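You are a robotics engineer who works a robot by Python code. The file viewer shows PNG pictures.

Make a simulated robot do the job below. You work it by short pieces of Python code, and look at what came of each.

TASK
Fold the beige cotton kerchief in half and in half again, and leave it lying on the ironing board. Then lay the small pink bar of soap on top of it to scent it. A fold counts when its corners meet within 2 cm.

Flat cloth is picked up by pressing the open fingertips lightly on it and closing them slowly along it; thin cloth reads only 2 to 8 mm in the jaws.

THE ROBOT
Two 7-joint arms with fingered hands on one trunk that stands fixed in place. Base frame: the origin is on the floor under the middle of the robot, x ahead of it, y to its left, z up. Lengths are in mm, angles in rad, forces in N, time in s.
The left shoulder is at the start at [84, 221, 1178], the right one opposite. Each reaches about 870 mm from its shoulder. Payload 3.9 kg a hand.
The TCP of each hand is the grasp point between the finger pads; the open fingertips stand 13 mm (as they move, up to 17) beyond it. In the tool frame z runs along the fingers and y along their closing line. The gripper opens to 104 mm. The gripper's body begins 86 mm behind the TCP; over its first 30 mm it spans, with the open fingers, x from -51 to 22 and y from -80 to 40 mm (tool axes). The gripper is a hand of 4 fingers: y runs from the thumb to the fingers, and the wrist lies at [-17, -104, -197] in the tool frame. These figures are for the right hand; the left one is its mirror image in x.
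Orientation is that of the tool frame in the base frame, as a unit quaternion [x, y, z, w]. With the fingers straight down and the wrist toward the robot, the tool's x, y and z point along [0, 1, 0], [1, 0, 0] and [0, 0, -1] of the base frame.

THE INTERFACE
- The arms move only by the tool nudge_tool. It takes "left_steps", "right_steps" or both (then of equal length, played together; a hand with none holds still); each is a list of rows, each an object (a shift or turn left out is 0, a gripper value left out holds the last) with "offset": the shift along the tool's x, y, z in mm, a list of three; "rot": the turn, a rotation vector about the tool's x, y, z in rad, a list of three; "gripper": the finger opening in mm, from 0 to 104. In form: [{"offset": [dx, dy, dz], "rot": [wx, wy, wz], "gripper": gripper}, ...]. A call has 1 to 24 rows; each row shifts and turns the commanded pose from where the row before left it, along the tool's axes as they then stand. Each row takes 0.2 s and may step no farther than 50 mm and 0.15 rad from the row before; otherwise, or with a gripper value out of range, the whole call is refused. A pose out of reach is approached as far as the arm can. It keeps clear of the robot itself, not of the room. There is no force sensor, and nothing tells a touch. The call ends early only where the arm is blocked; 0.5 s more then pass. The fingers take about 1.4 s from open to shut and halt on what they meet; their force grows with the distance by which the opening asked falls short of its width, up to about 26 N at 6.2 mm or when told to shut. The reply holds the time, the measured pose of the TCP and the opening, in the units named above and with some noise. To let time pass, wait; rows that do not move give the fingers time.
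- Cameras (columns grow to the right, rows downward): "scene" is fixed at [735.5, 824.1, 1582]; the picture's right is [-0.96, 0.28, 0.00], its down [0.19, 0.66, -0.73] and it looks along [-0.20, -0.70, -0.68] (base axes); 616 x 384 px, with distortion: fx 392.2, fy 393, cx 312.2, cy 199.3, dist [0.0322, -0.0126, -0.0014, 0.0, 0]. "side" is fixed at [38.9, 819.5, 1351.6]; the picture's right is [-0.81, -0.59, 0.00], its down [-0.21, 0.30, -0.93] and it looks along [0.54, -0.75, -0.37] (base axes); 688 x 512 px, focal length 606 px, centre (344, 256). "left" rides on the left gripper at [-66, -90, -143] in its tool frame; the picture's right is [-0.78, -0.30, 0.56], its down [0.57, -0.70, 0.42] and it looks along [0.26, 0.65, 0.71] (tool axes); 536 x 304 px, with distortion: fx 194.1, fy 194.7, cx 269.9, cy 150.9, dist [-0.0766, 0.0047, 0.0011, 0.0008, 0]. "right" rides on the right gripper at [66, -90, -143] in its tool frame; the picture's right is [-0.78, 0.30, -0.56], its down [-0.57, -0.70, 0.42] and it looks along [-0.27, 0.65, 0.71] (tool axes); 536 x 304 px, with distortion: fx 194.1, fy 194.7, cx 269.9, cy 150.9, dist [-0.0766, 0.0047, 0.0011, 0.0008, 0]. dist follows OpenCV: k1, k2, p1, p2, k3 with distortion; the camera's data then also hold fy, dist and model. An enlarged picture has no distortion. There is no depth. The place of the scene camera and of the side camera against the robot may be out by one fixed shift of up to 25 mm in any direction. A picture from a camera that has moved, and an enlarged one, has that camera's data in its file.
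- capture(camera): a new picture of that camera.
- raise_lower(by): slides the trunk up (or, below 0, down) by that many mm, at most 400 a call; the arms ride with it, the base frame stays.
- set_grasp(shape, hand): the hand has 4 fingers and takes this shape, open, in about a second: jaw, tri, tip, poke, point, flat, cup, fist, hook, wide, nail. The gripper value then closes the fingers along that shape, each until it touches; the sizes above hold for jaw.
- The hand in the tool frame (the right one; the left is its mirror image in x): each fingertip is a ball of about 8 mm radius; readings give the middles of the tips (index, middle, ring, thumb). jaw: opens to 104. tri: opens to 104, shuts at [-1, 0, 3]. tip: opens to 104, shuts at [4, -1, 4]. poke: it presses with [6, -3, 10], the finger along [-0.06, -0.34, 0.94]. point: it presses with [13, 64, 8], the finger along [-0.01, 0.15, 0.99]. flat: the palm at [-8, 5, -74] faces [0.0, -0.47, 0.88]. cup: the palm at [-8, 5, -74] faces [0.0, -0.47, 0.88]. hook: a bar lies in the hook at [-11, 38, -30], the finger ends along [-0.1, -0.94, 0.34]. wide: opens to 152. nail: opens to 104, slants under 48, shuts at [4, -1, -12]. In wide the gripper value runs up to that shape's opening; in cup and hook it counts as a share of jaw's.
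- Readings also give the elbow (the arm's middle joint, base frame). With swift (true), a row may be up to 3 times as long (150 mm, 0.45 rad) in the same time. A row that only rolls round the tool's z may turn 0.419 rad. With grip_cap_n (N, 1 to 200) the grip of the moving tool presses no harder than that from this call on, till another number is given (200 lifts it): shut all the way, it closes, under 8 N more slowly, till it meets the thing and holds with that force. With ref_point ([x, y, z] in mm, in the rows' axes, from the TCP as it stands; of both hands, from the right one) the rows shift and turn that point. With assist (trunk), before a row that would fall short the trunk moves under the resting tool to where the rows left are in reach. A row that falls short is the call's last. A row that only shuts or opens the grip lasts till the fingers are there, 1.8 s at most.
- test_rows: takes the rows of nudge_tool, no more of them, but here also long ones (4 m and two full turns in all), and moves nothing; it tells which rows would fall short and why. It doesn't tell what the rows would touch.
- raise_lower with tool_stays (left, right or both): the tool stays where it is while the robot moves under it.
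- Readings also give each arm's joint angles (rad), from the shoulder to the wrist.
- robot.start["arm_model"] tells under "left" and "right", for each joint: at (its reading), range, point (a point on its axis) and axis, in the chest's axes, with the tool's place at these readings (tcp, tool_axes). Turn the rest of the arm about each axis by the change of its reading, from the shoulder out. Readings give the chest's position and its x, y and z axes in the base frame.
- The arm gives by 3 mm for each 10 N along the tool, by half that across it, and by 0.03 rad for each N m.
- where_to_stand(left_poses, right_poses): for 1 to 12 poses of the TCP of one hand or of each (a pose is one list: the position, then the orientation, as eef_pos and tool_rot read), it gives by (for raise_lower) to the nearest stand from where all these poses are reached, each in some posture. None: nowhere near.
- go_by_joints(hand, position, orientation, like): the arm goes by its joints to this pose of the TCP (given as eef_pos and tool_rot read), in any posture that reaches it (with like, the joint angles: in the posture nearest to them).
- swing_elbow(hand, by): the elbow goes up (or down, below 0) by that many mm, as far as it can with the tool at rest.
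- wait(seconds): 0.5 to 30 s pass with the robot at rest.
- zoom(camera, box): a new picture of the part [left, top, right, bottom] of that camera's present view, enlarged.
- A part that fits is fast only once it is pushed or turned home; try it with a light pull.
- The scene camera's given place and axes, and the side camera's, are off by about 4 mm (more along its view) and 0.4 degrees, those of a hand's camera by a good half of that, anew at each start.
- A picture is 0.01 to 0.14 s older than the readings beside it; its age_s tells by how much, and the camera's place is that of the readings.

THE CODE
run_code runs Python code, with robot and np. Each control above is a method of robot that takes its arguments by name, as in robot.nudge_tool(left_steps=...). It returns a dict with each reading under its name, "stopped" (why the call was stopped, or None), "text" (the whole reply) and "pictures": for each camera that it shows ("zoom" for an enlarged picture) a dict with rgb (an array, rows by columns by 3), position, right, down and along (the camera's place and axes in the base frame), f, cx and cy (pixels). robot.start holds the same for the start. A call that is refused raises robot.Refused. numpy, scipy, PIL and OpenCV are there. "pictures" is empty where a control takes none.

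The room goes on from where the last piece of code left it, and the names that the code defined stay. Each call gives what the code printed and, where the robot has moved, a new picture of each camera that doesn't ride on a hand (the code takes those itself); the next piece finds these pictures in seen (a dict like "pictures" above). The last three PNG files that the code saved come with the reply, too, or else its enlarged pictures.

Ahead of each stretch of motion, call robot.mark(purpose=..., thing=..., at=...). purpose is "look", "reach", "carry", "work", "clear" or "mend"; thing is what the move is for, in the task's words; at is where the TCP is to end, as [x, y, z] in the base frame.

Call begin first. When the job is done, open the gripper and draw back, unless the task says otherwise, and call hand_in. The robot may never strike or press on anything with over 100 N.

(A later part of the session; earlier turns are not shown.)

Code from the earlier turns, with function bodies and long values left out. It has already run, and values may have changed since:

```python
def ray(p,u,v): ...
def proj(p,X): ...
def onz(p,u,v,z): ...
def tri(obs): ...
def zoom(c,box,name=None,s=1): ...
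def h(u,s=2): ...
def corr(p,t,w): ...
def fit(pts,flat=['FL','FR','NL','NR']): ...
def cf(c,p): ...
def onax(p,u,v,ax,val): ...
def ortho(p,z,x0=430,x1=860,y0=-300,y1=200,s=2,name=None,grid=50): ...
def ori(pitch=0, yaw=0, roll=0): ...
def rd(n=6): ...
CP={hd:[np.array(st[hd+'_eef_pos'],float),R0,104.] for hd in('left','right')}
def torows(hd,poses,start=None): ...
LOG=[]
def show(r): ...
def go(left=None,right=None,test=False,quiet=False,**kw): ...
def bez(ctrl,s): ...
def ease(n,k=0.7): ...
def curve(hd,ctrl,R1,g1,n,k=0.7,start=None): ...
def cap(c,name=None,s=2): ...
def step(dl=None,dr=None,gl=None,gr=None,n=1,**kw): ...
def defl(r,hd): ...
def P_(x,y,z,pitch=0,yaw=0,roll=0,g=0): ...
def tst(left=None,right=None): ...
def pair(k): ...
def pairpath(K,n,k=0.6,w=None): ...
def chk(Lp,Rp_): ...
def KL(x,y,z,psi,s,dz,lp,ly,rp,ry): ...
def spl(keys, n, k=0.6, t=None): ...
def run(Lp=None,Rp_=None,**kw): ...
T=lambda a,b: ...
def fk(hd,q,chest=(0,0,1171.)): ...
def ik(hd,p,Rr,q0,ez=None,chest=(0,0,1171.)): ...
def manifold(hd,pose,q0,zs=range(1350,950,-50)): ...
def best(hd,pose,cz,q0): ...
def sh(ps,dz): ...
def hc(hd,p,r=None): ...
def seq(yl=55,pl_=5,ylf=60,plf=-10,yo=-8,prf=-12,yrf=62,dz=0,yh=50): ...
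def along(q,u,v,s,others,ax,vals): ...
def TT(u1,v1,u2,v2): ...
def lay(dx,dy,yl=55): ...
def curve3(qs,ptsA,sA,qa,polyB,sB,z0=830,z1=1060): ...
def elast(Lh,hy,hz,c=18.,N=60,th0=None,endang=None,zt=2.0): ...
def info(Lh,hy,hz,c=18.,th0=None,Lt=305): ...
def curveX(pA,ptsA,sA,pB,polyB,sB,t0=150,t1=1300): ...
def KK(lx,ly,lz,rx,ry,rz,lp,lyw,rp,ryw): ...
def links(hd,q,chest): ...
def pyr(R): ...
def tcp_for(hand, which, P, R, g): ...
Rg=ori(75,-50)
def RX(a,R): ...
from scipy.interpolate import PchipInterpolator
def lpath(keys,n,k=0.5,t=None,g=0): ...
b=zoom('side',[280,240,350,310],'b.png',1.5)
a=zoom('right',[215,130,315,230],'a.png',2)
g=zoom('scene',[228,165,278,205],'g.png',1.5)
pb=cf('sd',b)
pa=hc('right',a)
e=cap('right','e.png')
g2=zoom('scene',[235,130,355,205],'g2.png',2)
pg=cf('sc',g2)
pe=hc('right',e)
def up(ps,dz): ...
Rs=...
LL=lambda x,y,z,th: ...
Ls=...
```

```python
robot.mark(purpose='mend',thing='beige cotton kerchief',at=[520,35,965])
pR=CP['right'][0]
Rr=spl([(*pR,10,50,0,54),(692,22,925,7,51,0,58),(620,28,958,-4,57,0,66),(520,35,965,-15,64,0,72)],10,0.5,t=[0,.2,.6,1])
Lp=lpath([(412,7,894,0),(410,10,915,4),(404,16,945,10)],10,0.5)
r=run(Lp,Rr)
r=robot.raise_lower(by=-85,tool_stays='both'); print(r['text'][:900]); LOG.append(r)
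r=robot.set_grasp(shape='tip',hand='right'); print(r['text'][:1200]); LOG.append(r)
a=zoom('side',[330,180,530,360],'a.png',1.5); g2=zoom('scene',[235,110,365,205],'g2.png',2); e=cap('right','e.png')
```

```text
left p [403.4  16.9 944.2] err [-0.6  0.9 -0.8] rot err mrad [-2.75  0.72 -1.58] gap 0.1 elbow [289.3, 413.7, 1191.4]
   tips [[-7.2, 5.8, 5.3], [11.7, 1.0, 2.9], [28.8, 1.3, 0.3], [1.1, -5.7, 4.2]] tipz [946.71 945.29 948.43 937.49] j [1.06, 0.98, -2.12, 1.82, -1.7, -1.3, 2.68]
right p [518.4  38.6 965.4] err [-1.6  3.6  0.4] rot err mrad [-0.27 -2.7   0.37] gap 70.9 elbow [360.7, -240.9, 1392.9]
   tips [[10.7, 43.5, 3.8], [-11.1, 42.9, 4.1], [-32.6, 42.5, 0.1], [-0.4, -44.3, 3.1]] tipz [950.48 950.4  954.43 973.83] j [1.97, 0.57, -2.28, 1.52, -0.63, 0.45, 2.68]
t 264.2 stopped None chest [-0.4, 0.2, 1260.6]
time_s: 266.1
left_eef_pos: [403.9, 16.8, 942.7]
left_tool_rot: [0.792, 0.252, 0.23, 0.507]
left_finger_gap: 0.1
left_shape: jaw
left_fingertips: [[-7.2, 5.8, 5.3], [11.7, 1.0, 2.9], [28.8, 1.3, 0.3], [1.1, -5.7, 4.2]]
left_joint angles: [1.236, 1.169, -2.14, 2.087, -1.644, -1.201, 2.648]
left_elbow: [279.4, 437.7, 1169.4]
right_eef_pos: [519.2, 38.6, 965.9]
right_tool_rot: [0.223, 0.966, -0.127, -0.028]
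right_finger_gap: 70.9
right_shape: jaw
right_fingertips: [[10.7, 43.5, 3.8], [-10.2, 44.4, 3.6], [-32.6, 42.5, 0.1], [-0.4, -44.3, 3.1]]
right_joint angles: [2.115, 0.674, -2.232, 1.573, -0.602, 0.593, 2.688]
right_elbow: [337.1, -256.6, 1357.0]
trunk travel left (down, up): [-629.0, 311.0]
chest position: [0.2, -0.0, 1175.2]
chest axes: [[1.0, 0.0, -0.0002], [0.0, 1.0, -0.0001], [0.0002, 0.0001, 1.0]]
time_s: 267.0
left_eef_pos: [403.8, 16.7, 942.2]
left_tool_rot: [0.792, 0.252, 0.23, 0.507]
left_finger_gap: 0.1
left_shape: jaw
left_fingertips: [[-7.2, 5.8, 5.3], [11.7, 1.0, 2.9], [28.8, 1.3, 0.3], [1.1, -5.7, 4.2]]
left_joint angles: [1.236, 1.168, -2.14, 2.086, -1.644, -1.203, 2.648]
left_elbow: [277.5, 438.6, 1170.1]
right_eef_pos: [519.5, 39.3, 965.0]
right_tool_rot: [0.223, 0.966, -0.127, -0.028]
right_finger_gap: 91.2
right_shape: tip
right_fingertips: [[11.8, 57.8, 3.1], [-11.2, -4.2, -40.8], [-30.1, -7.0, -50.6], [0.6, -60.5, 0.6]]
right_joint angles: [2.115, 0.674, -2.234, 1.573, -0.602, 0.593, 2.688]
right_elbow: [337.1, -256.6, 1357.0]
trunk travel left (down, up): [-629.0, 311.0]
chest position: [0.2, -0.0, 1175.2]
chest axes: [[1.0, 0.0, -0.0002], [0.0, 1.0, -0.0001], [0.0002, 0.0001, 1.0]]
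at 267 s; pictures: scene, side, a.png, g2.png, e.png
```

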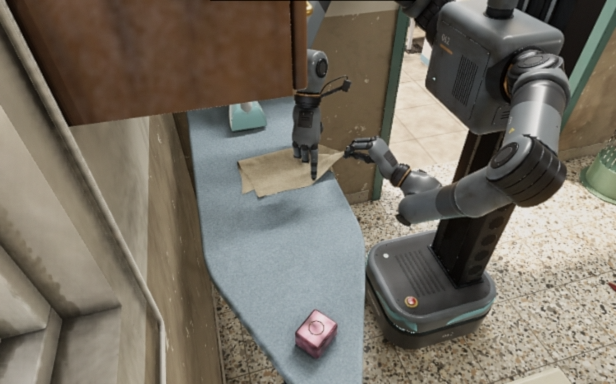

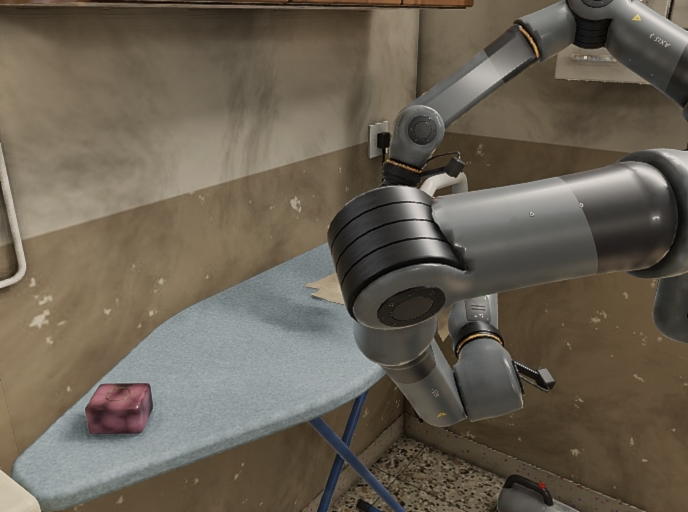

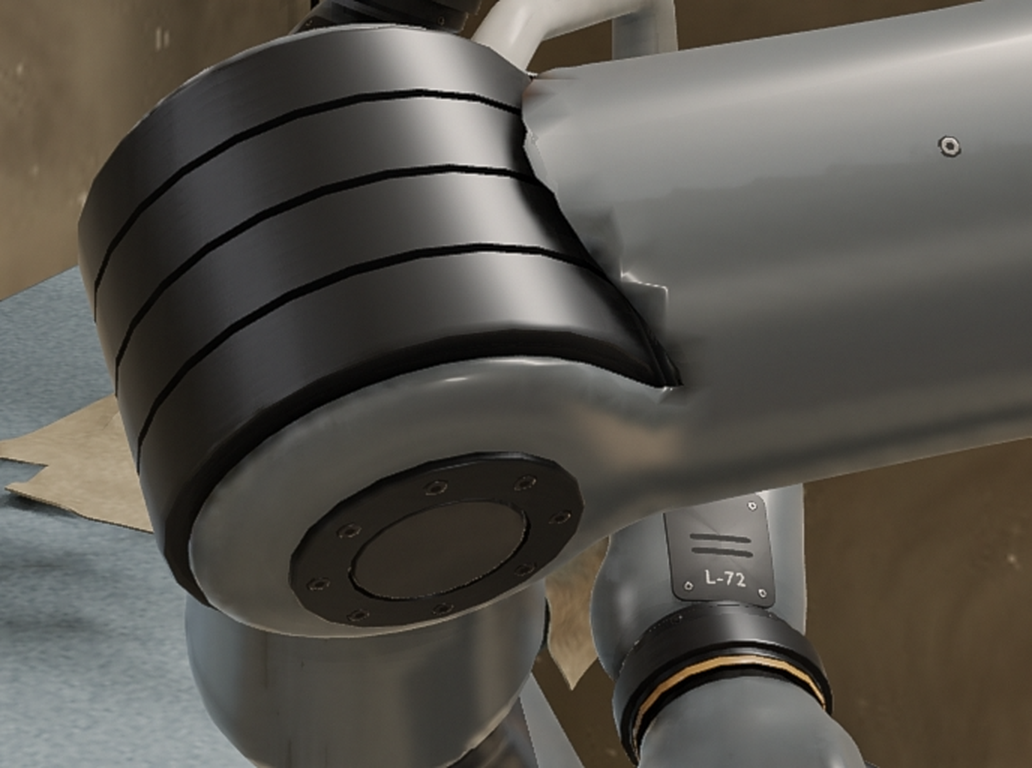

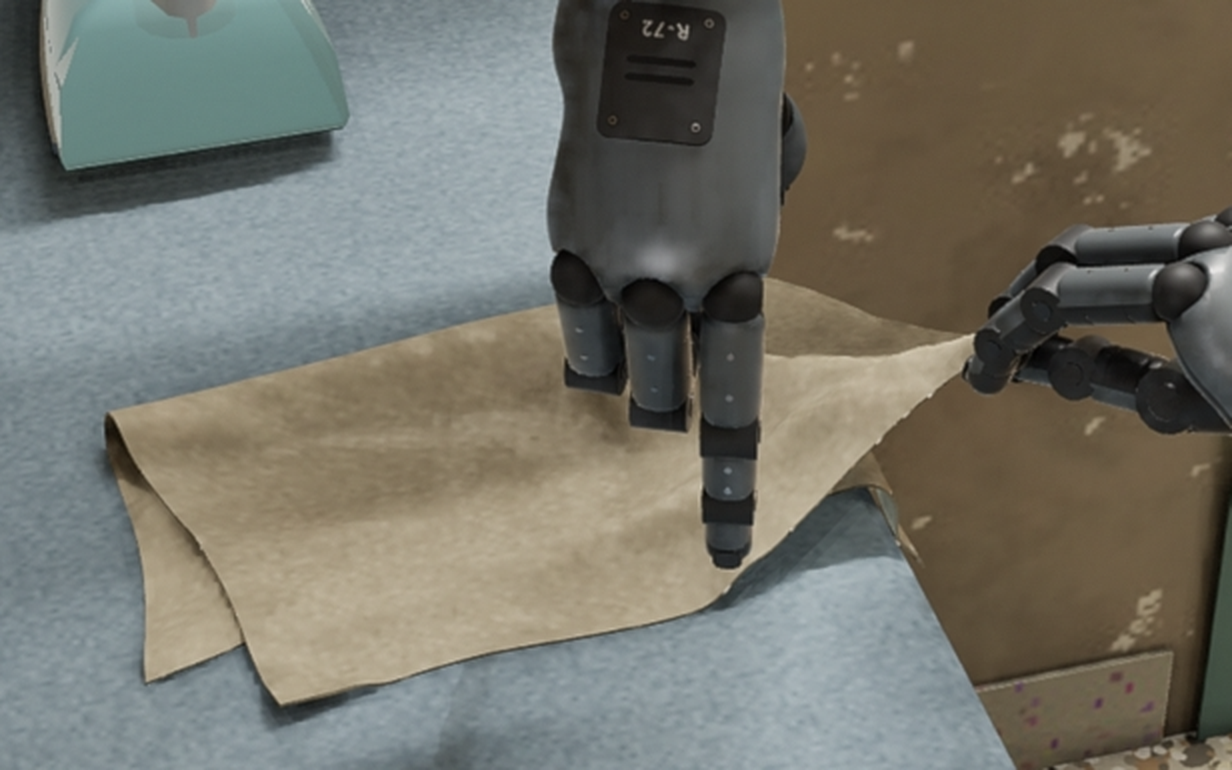

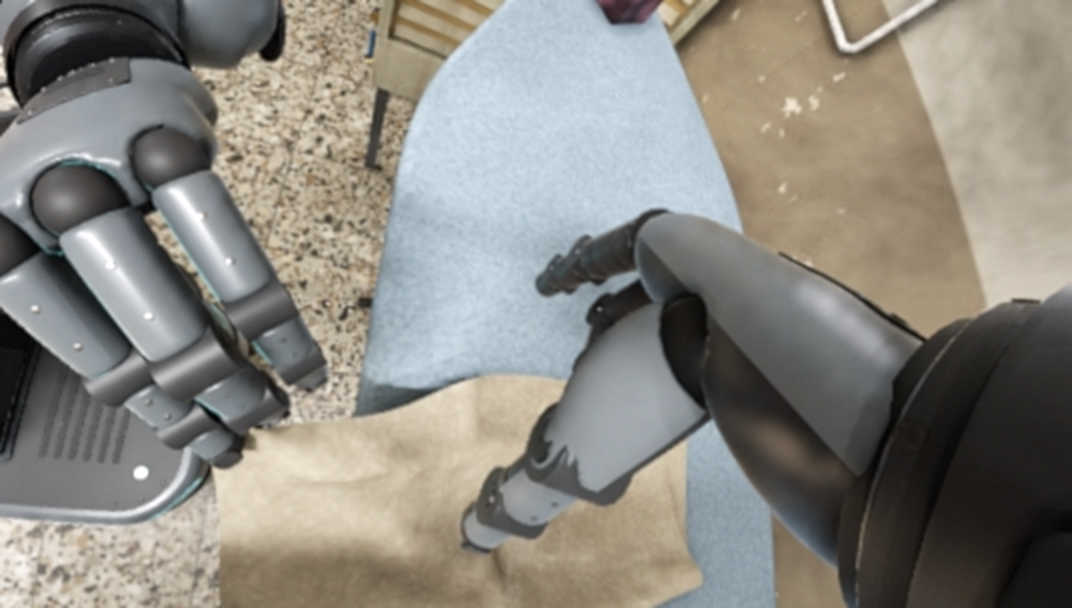

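```python
pg=cf('sc',g2); pe=hc('right',e)
pts=[(975,360),(930,397),(880,440),(832,492),(790,533),(752,562),(722,598),(690,612),(640,625)]
E=curveX(pg,pts,2,pe,[(245,432),(300,423),(355,415),(400,404),(440,388),(480,377),(520,375),(560,378)],2,700,1300); print(E.round(1))
print('Tf',onz(pg,h(281),h(704),886.5),'Bf',onz(pg,h(147),h(682),882))
print('far fold end',onz(pg,h(108),h(414),893), onz(pe,h(702),h(578),888))
f=cap('left','f.png')
rr=LOG[-1]; print(CP)
```

```text
[[420.8  14.  936.4   0.2]
 [437.5  17.6 927.    0.2]
 [456.6  22.8 916.9   0.3]
 [475.4  29.6 904.    0.1]
 [492.4  37.3 896.3   0.1]
 [507.2  42.5 891.3   0. ]
 [518.8  46.4 881.4   0.2]
 [530.4  48.2 879.6   0.1]
 [548.3  50.4 880.1   0.3]]
Tf [670.46  62.24 886.5 ] Bf [709.72  34.69 882.  ]
far fold end [701.68 -96.22 893.  ] [712.24 -95.92 888.  ]
{'left': [array([404.,  16., 945.]), Rotation.from_matrix(array([[ 0.77,  0.17,  0.62],
                            [ 0.63, -0.36, -0.68],
                            [ 0.11,  0.92, -0.38]])), 0], 'right': [array([520.,  35., 965.]), Rotation.from_matrix(array([[-0.9 ,  0.42, -0.11],
                            [ 0.44,  0.87, -0.23],
                            [ 0.  , -0.26, -0.97]])), 72.0]}
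at 267 s; pictures: f.png
```

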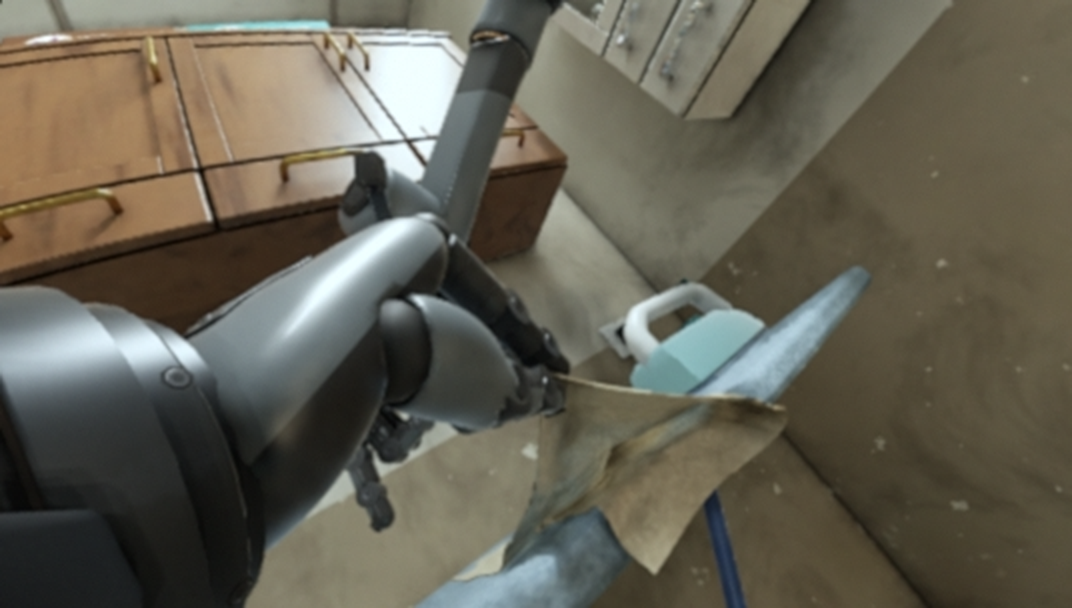

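```python
print('top edge',[onz(pg,h(u),h(v),883).round(0)[:2].tolist() for u,v in [(640,625),(560,641),(480,658),(400,682),(340,693)]])
ERR=np.array([-0.5,3.5,0.3])
def ipose(x,y,z,pitch,yaw,g):
    R=ori(pitch,yaw); return (np.array([x,y,z],float)-R.apply([4.5+0.07*g,g/2+7,3.8])-ERR,R,float(g))
def ipath(keys,n,k=0.5,t=None):
    K=np.array(keys,float)
    if t is None: t=np.r_[0,np.cumsum(np.linalg.norm(np.diff(K[:,:3],axis=0),axis=1))]
    t=np.array(t,float);f=PchipInterpolator(t/t[-1],K);out=[];gl=K[0,5];g1=K[-1,5]
    for e in np.minimum(ease(n,k),1):
        v=f(e);p=ipose(*v);g=v[5]
        if e>1-1e-9: g=g1
        elif abs(g-gl)<3.2 or 1e-6<abs(g1-g)<3.2: g=gl
        gl=g;out.append((p[0],p[1],float(g)))
    return out
CP['right'][2]=104
robot.mark(purpose='mend',thing='beige cotton kerchief',at=[467,-13,912])
Rr=ipath([(533,94,947,-15,64,104),(492,72,916,-22,65,76),(473,46,896,-25,65,60),(470,18,894,-25,65,56)],9,0.5)
print(Rr[0][0],Rr[-1][0],CP['right'][0])
r=run(None,Rr)
g2=zoom('scene',[275,130,365,195],'g2.png',2); e=zoom('right',[180,110,340,250],'e.png',2); f=zoom('left',[220,170,400,300],'f.png',2)
```

```text
top edge [[549.0, 54.0], [576.0, 54.0], [604.0, 55.0], [631.0, 59.0], [651.0, 59.0]]
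[513.12  35.3  961.21] [465.4  -16.35 911.94] [520.  35. 965.]
left p [403.7  16.6 942.2] err [-0.3  0.6 -2.8] rot err mrad [-4.33  0.22 -2.04] gap 0.1 elbow [277.5, 438.6, 1170.1]
   tips [[-7.2, 5.8, 5.3], [11.7, 1.0, 2.9], [28.8, 1.3, 0.3], [1.1, -5.7, 4.2]] tipz [944.73 943.29 946.41 935.49] j [1.24, 1.17, -2.14, 2.09, -1.64, -1.2, 2.65]
right p [464.8 -13.9 912.9] err [-0.6   2.45  0.96] rot err mrad [-4.46 -4.57  1.89] gap 61.3 elbow [329.0, -247.1, 1362.7]
   tips [[10.8, 34.9, 4.3], [-11.0, -3.7, -45.9], [-29.9, -7.4, -53.9], [-0.2, -38.5, 2.7]] tipz [894.13 956.09 965.02 926.8 ] j [2.16, 0.65, -2.36, 1.72, -0.68, 0.57, 2.76]
t 269.5 stopped None chest [0.1, -0.1, 1175.2]
at 269 s; pictures: scene, side, g2.png, e.png, f.png
```

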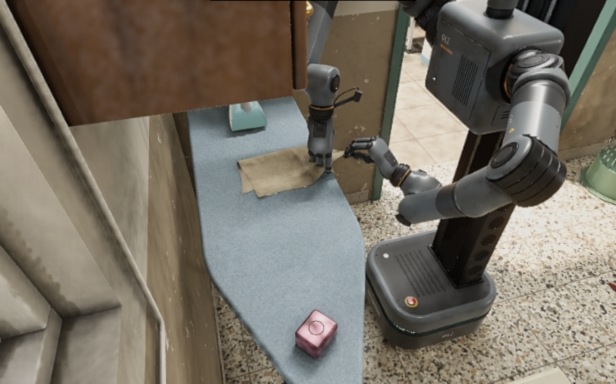

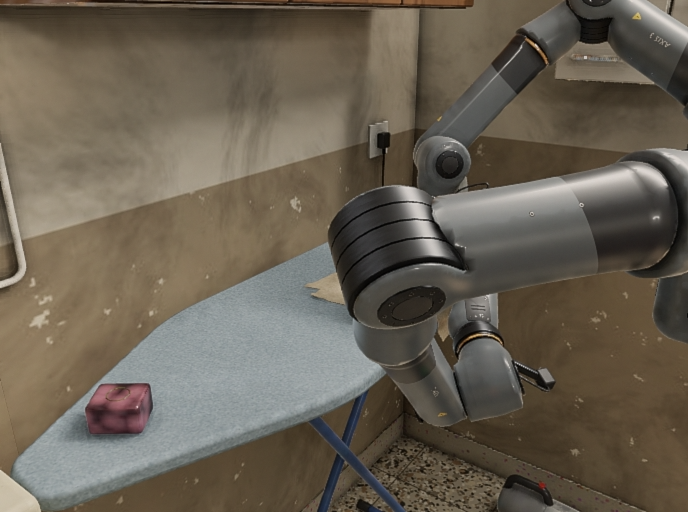

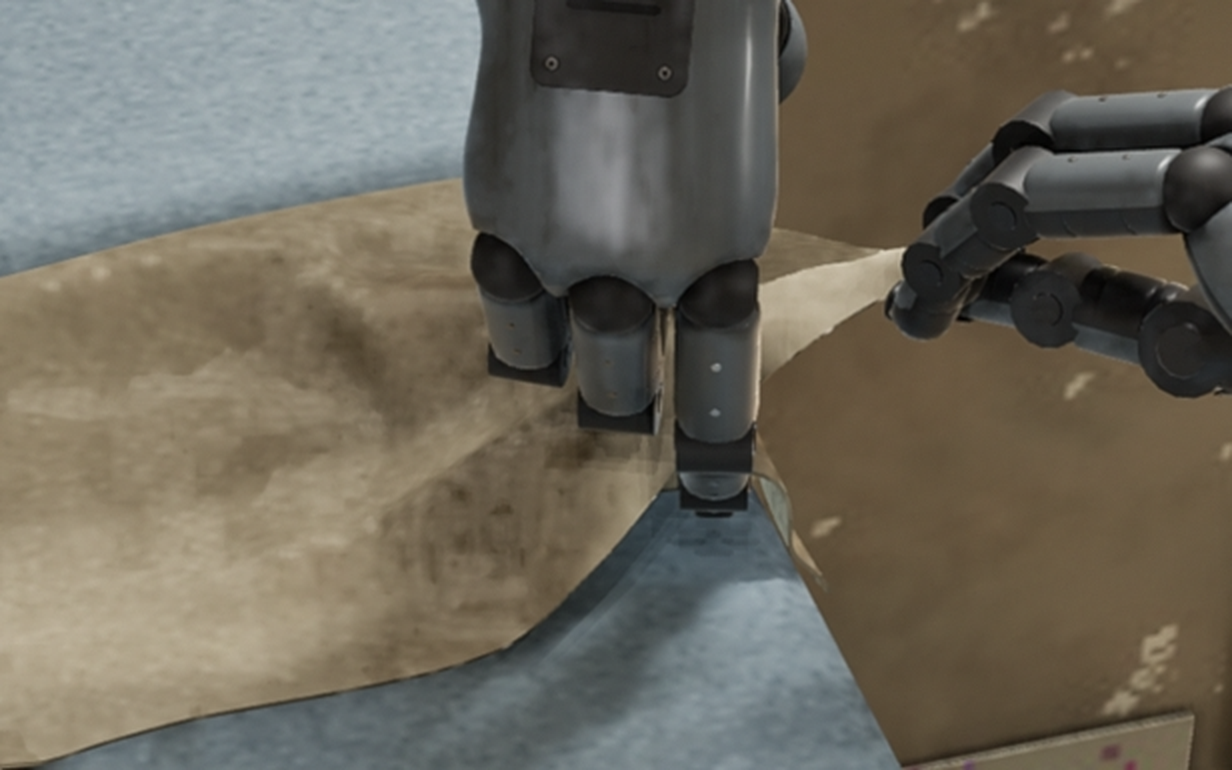

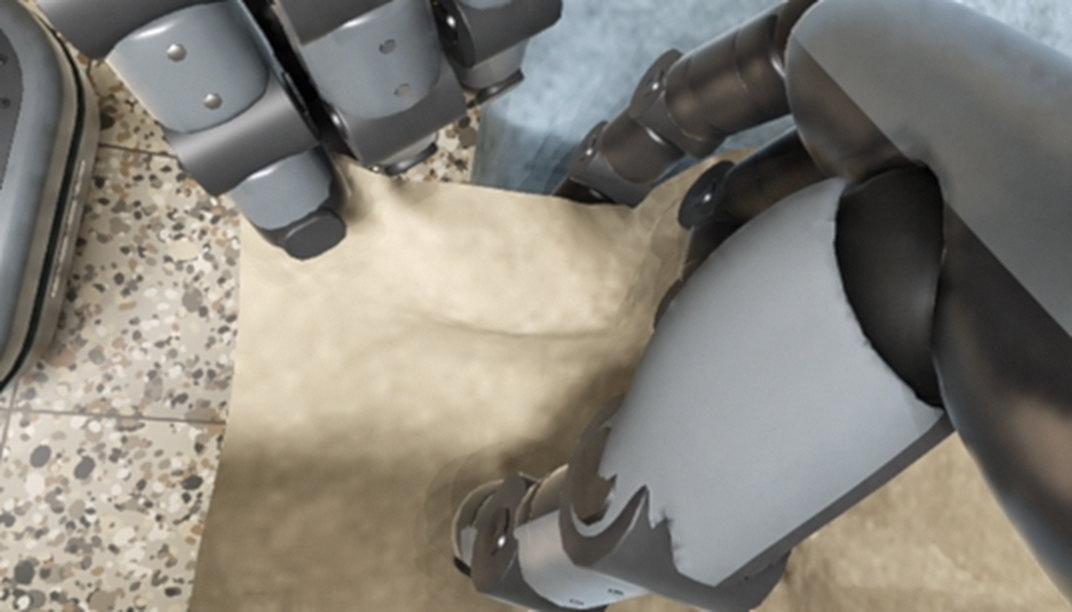

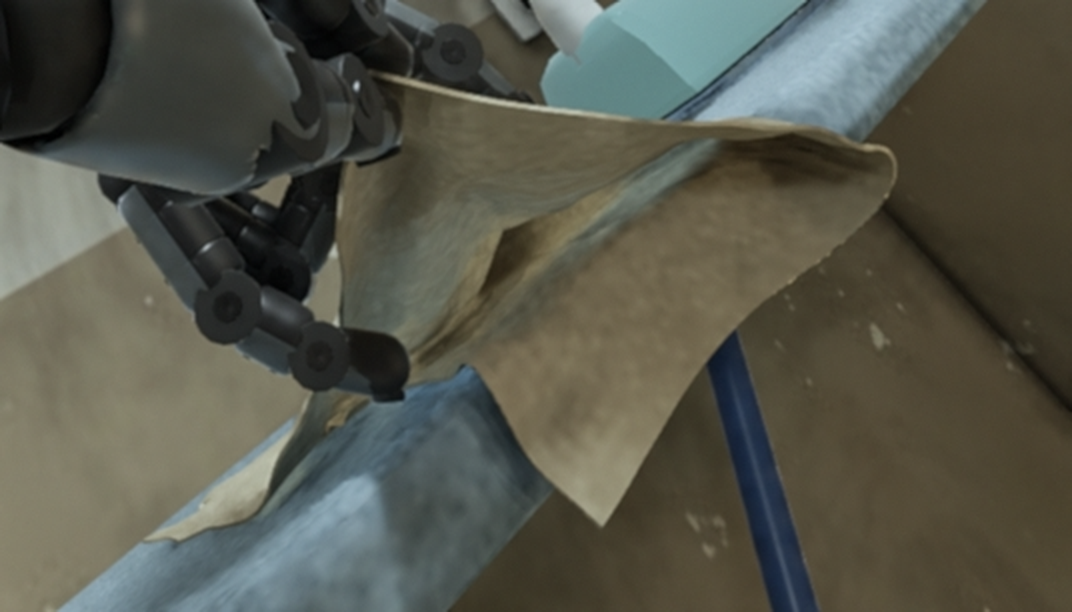

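```python
robot.mark(purpose='mend',thing='beige cotton kerchief',at=[566,16,906])
Rr=ipath([(470,18,893.5,-25,65,56),(500,24,893.3,-25,65,50),(535,35,893.3,-24,64,42),(572,39,893.3,-23,63,36)],8,0.4)
Lp=lpath([(404,16,945,10),(409,19,935,8)],8,0.5)
r=run(Lp,Rr)
g2=zoom('scene',[235,130,365,215],'g2.png',2); e=zoom('right',[180,110,340,250],'e.png',2); f=zoom('left',[200,190,340,304],'f.png',2)
```

```text
left p [409.6  19.7 934.9] err [ 0.6  0.7 -0.1] rot err mrad [ 2.68  0.75 -2.89] gap 0.1 elbow [277.5, 436.6, 1159.5]
   tips [[-7.2, 5.8, 5.3], [11.7, 1.0, 2.9], [28.8, 1.3, 0.3], [1.1, -5.7, 4.2]] tipz [937.71 935.84 938.61 928.19] j [1.21, 1.14, -2.13, 2.03, -1.66, -1.24, 2.69]
right p [567.9  15.9 907.8] err [-1.08  2.77  1.53] rot err mrad [-3.1   4.81  4.96] gap 34.9 elbow [365.0, -221.7, 1297.0]
   tips [[8.9, 23.5, 4.0], [-11.5, -3.4, -45.5], [-29.9, -7.4, -53.9], [0.2, -27.7, 3.1]] tipz [894.86 950.91 960.15 915.9 ] j [1.96, 0.5, -2.28, 1.25, -0.55, 0.75, 2.59]
t 271.6 stopped None chest [0.3, -0.0, 1175.2]
at 272 s; pictures: scene, side, g2.png, e.png, f.png
```

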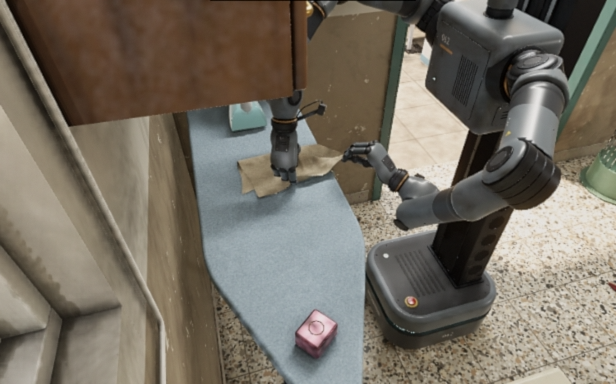

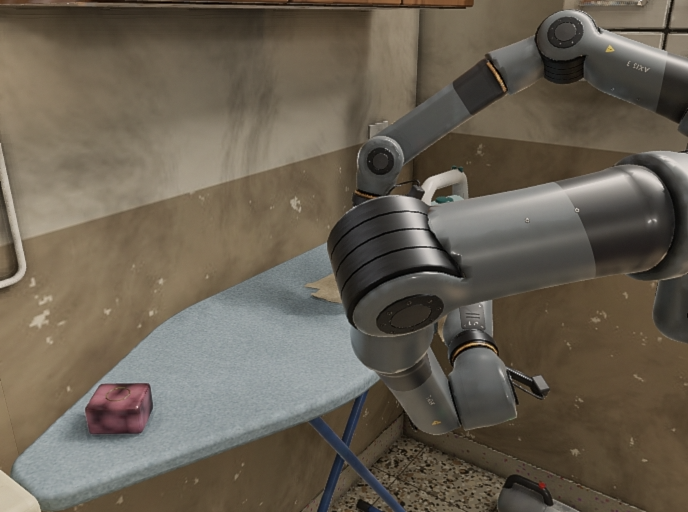

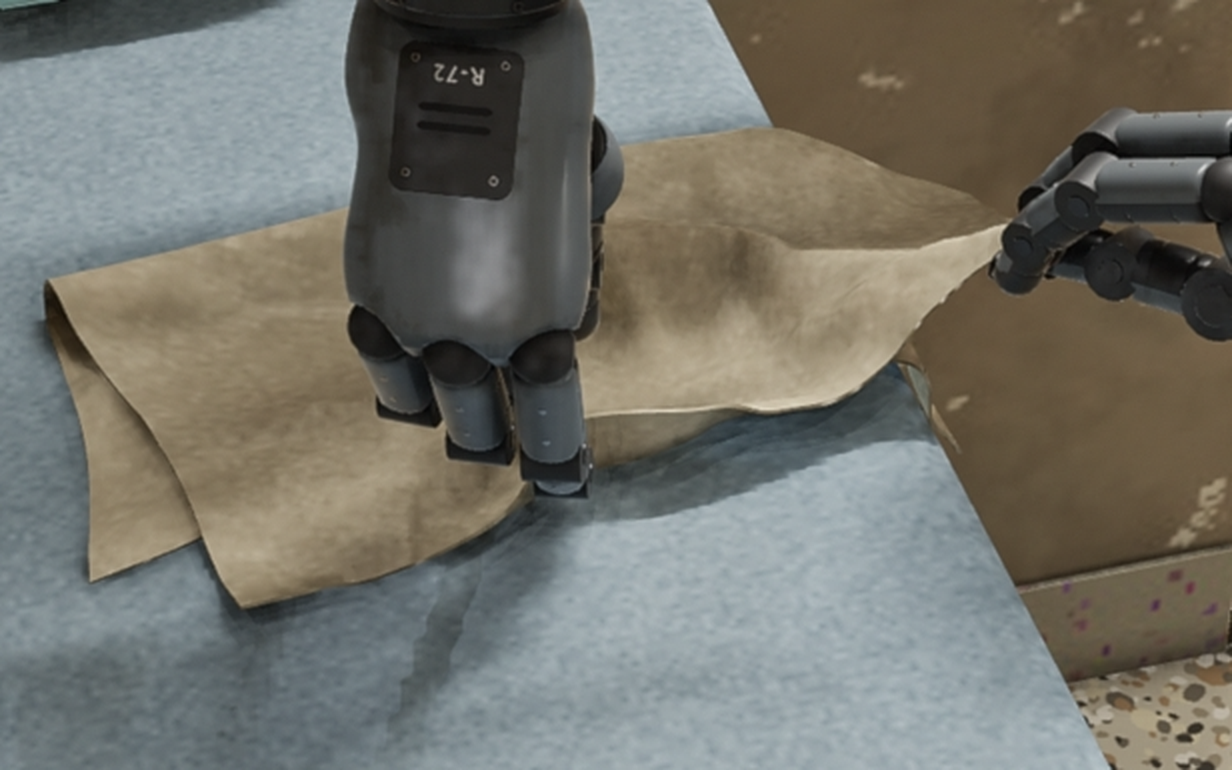

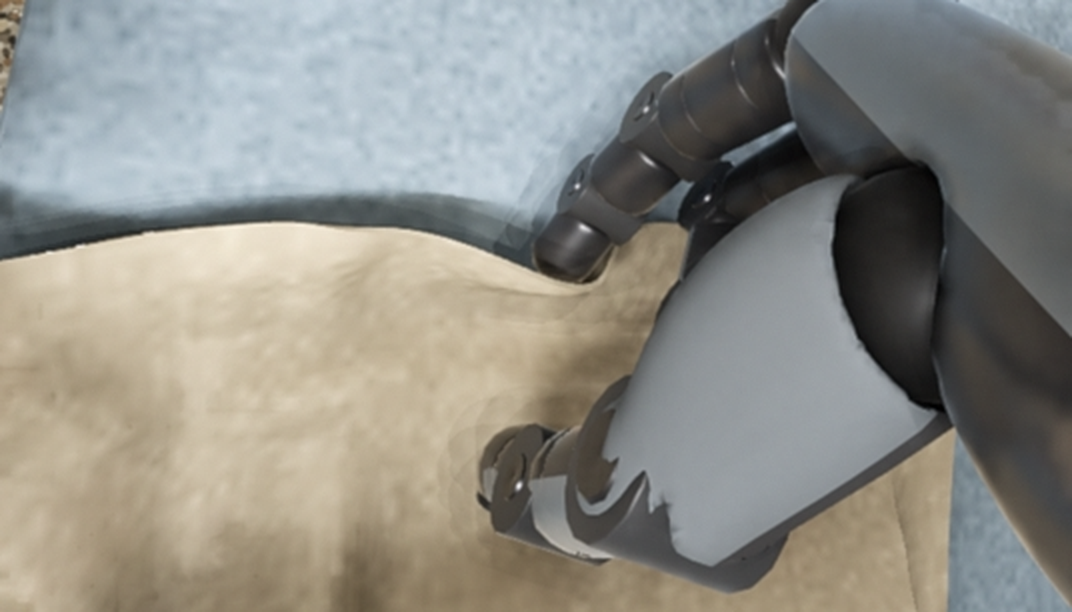

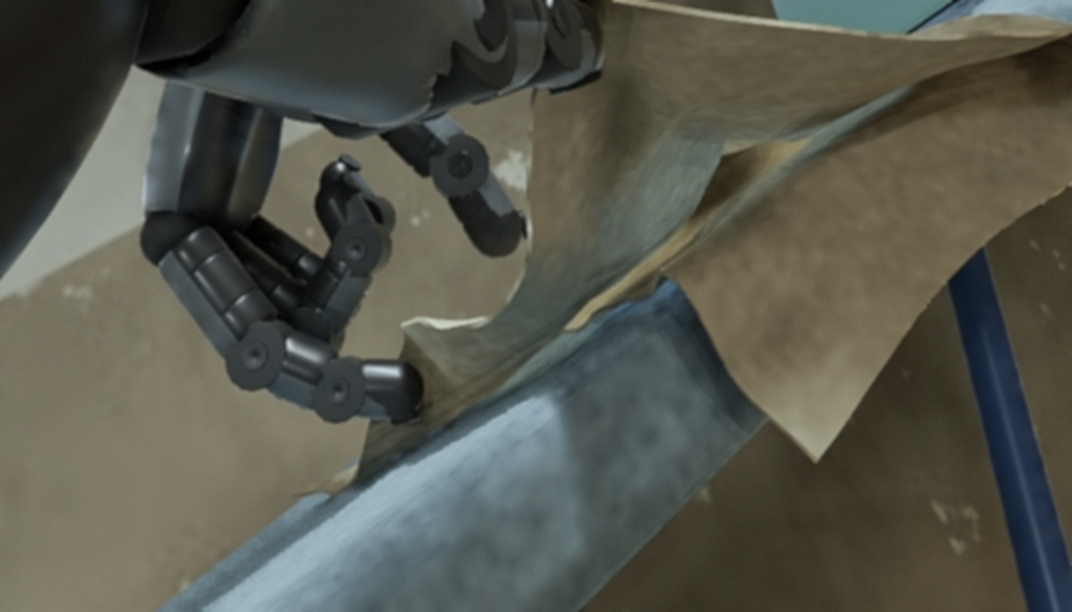

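```python
pg=cf('sc',g2)
Tf=onz(pg,h(242),h(607),885); print('Tf',Tf,'far edge',onz(pg,h(200),h(535),885),'Bf',onz(pg,h(91),h(582),882))
print([onz(pg,h(u),h(v),883).round(0)[:2].tolist() for u,v in [(330,590),(400,568)]])
robot.mark(purpose='mend',thing='beige cotton kerchief',at=[652,27,903])
Rr=ipath([(572,39,893.3,-23,63,36),(610,41,892.8,-21,61,30),(Tf[0]-15,Tf[1]-16,892.8,-18,58,26)],7,0.4)
r=run(None,Rr)
g2=zoom('scene',[228,160,298,210],'g2.png',1.5); e=zoom('right',[215,130,315,230],'e.png',2); f=zoom('left',[190,235,290,304],'f.png',2)
```

```text
Tf [670.19  61.11 885.  ] far edge [676.24  26.92 885.  ] Bf [709.9   34.96 882.  ]
[[644.0, 59.0], [623.0, 55.0]]
left p [409.5  19.9 935. ] err [0.5 0.9 0. ] rot err mrad [ 2.68  0.75 -2.89] gap 0.1 elbow [277.5, 436.6, 1159.5]
   tips [[-7.2, 5.8, 5.3], [11.7, 1.0, 2.9], [28.8, 1.3, 0.3], [1.1, -5.7, 4.2]] tipz [937.81 935.94 938.71 928.29] j [1.21, 1.14, -2.13, 2.03, -1.66, -1.24, 2.69]
right p [649.5  27.7 902.2] err [-2.1   4.57 -0.09] rot err mrad [-5.77 -1.97  5.44] gap 29.5 elbow [377.9, -200.2, 1244.4]
   tips [[8.9, 20.9, 3.8], [-11.5, -4.1, -45.4], [-29.8, -7.3, -55.1], [0.1, -22.1, 3.0]] tipz [892.01 946.66 956.96 906.26] j [1.78, 0.37, -2.24, 0.83, -0.45, 0.84, 2.48]
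t 273.5 stopped None chest [0.2, 0.1, 1175.2]
at 274 s; pictures: scene, side, g2.png, e.png, f.png
```

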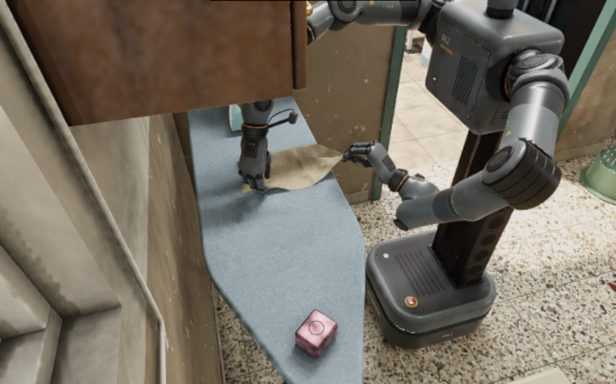

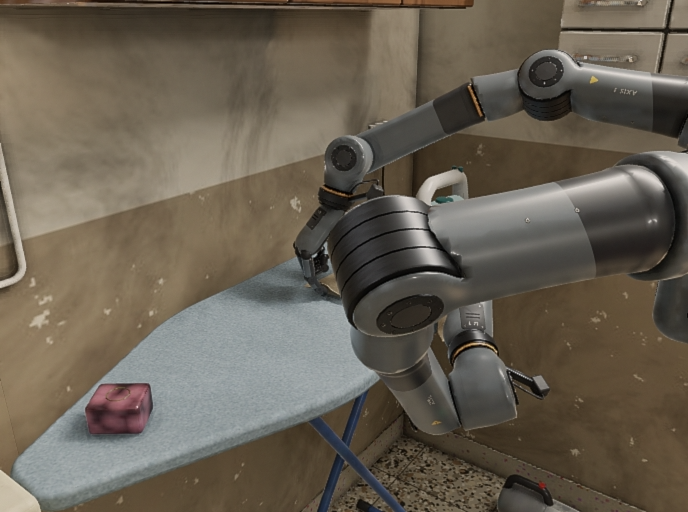

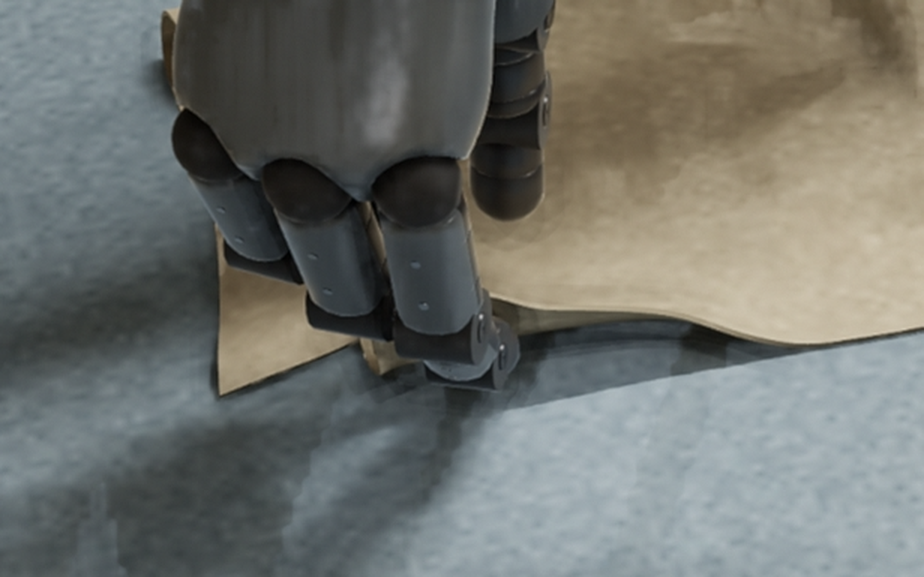

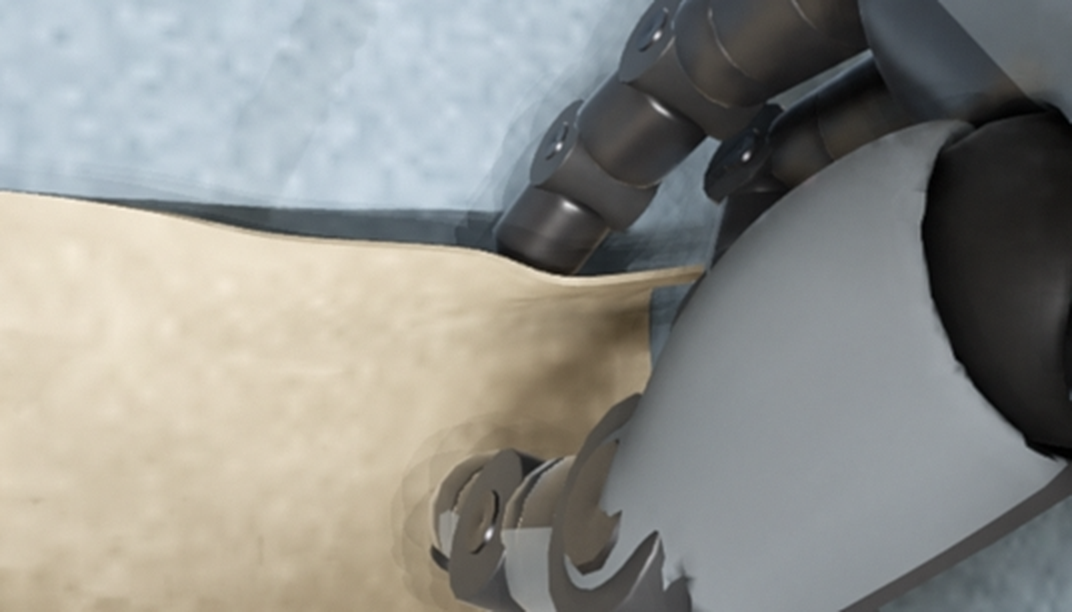

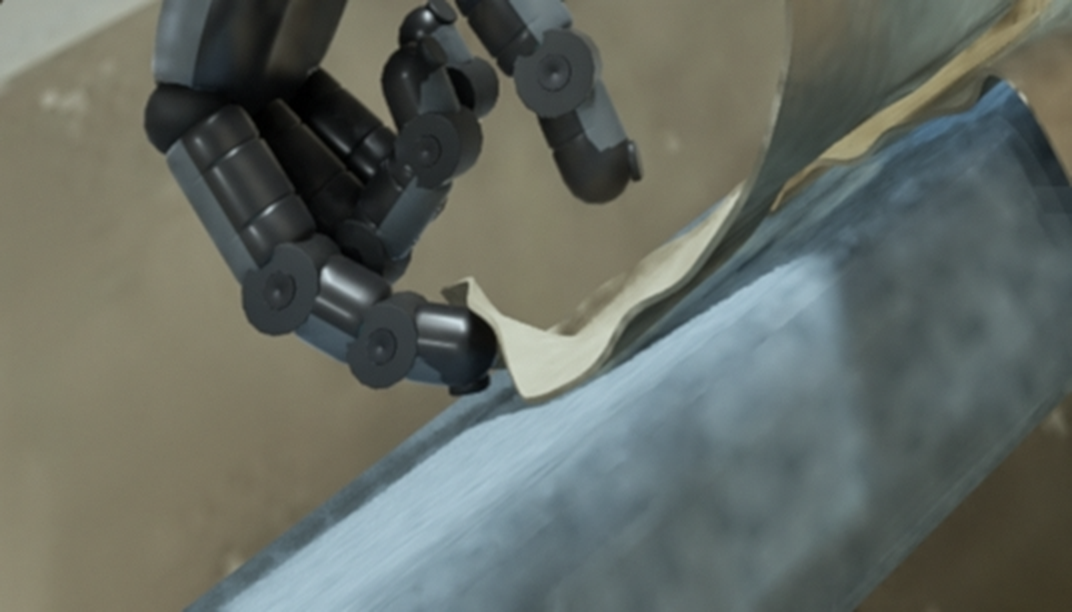

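```python
robot.mark(purpose='mend',thing='beige cotton kerchief',at=[658,40,899])
x0,y0=Tf[0]-15,Tf[1]-16
gs=[21,15,9,3,0,0]; gp=[20,14,8,2,0,0]
Rr=[]
for i,(g_,q) in enumerate(zip(gs,gp)):
    p=ipose(x0+min(i,3),y0-1,893.5+0.3*i,-18,58,q); Rr.append((p[0],p[1],g_))
r=run(None,Rr,grip_cap_n=5)
g2=zoom('scene',[228,160,298,210],'g2.png',1.5); e=zoom('right',[215,130,315,230],'e.png',2); f=zoom('left',[200,250,270,304],'f.png',2)
```

```text
left p [409.5  19.7 935. ] err [0.5 0.7 0. ] rot err mrad [ 2.68  0.75 -2.89] gap 0.1 elbow [277.5, 436.6, 1159.5]
   tips [[-7.2, 5.8, 5.3], [11.7, 1.0, 2.9], [28.8, 1.3, 0.3], [1.1, -5.7, 4.2]] tipz [937.81 935.94 938.71 928.29] j [1.21, 1.14, -2.13, 2.03, -1.66, -1.24, 2.69]
right p [658.1  37.4 900.6] err [-1.5   3.82  0.12] rot err mrad [-4.42 -4.41  5.65] gap 0.2 elbow [378.4, -188.3, 1226.7]
   tips [[7.9, 5.4, 5.2], [-10.7, -4.3, -47.9], [-30.0, -7.1, -55.8], [-1.9, -5.9, 3.8]] tipz [893.93 947.53 956.03 898.83] j [1.75, 0.31, -2.25, 0.73, -0.43, 0.87, 2.47]
t 275.8 stopped None chest [0.2, -0.0, 1175.2]
at 276 s; pictures: scene, side, g2.png, e.png, f.png
```

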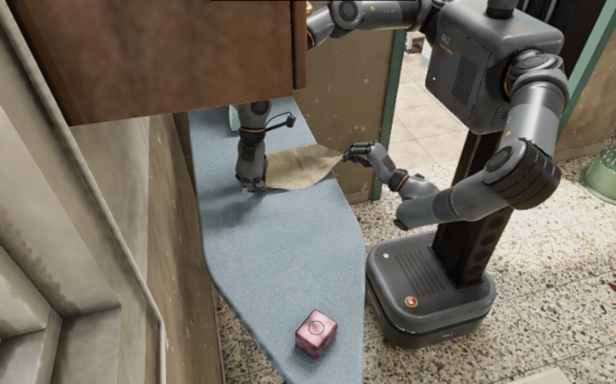

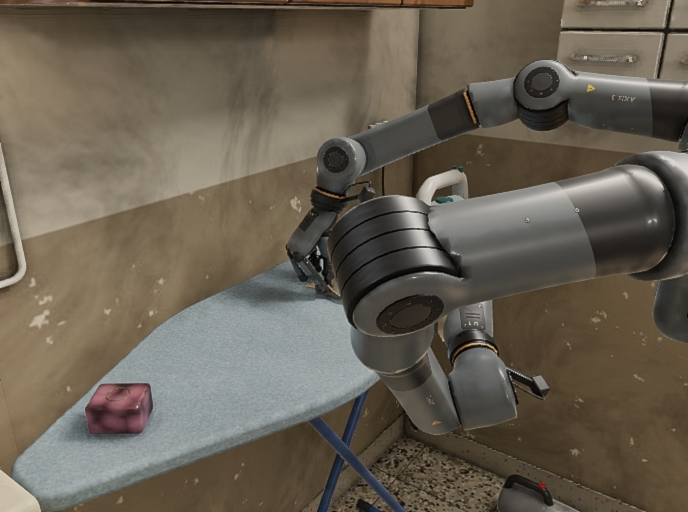

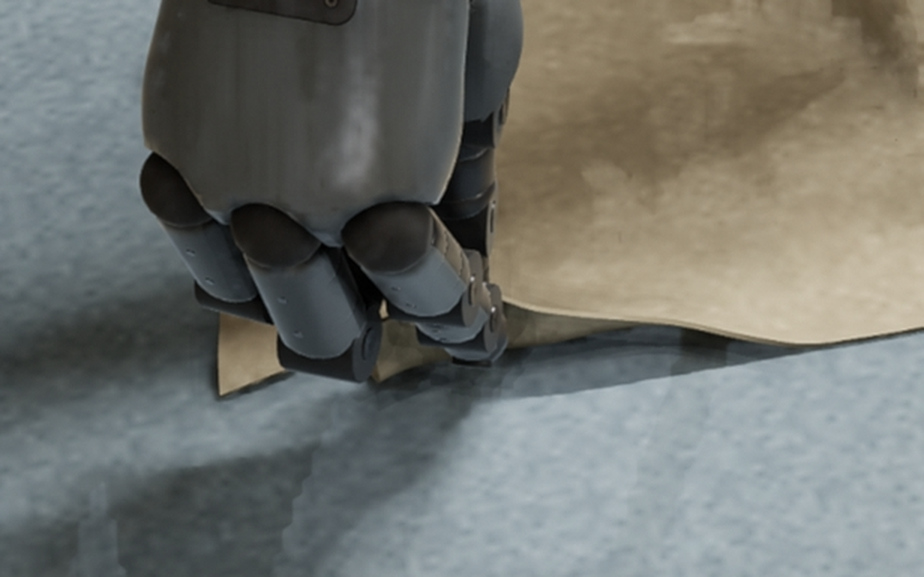

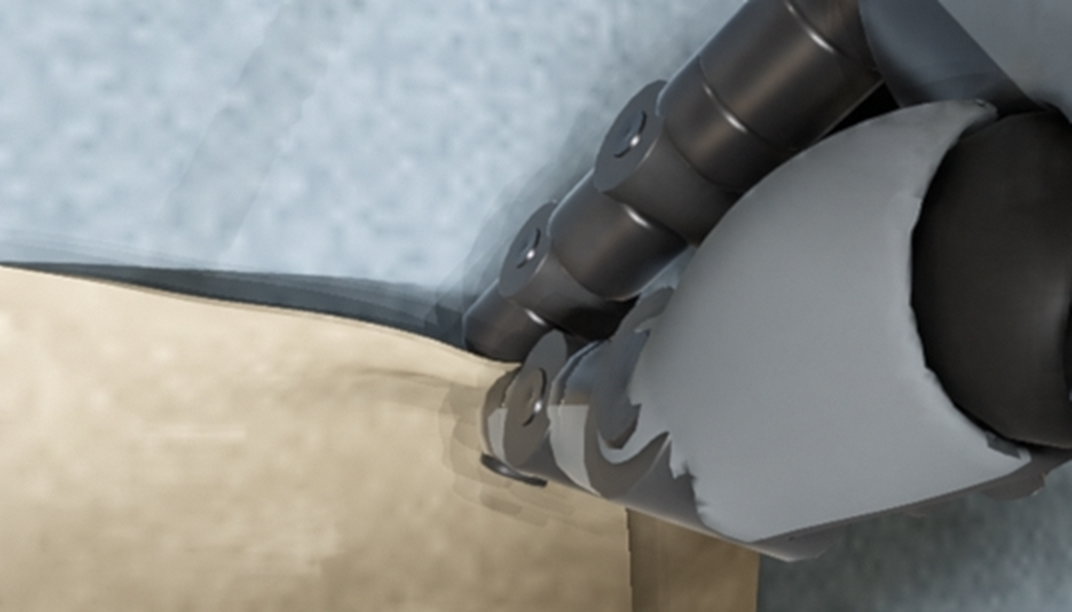

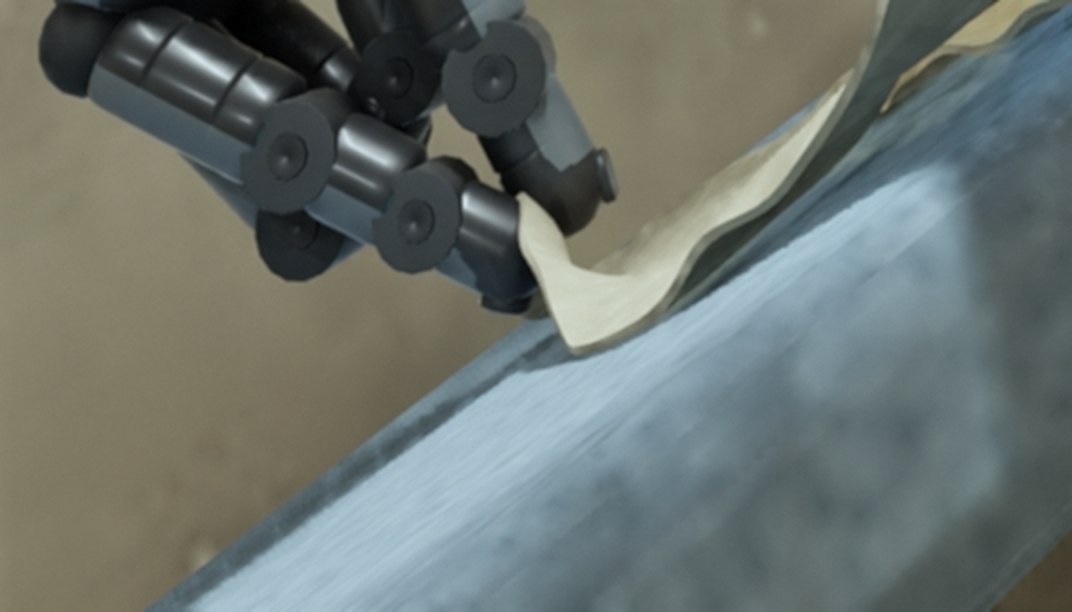

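```python
robot.mark(purpose='mend',thing='beige cotton kerchief',at=[684,-138,1014])
pR=CP['right'][0]; t=[0,.24,.53,.8,1]
Rr=spl([(*pR,-18,58,0,0),(665,12,948,-14,58,0,0),(676,-38,996,-7,59,0,0),(683,-97,1018,0,60,0,0),(685,-140,1012,4,60,0,0)],13,0.5,t)
Lp=lpath([(409,19,935,8),(409,-10,968,18),(409,-58,1006,30),(408,-115,1022,40),(408,-156,1015,45)],13,0.5,t)
print([round(np.linalg.norm(l[0]-r_[0])) for l,r_ in zip(Lp,Rr)])
r=run(Lp,Rr)
a=zoom('side',[280,170,540,370],'a.png',1.5); b=zoom('scene',[210,90,390,215],'b.png',1.5); e=zoom('right',[215,130,315,230],'e.png',2)
```

```text
[254, 255, 256, 258, 262, 265, 268, 272, 274, 276, 277, 277, 277]
left p [ 407.8 -154.1 1013.9] err [-0.2  1.9 -1.1] rot err mrad [-1.14 -3.94  0.62] gap 0.1 elbow [359.6, 303.0, 1260.9]
   tips [[-6.6, 6.6, 4.6], [11.7, 1.0, 2.9], [28.8, 1.3, 0.3], [1.0, -4.9, 3.7]] tipz [1011.24 1017.75 1027.56 1009.09] j [1.74, 0.76, -1.98, 2.31, -0.38, -0.96, 1.7]
right p [ 682.7 -138.2 1013. ] err [-2.3  1.8  1. ] rot err mrad [-0.89  2.33  1.68] gap 0.2 elbow [321.9, -373.0, 1270.3]
   tips [[7.3, 3.7, 4.8], [-11.6, -2.8, -55.1], [-29.7, -5.7, -63.9], [-1.7, -5.4, 2.8]] tipz [1008.47 1067.76 1076.32 1009.84] j [1.71, 1.03, -1.96, 1.18, -0.39, 0.77, 2.03]
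t 278.9 stopped None chest [0.4, -1.2, 1173.6]
at 279 s; pictures: scene, side, a.png, b.png, e.png
```

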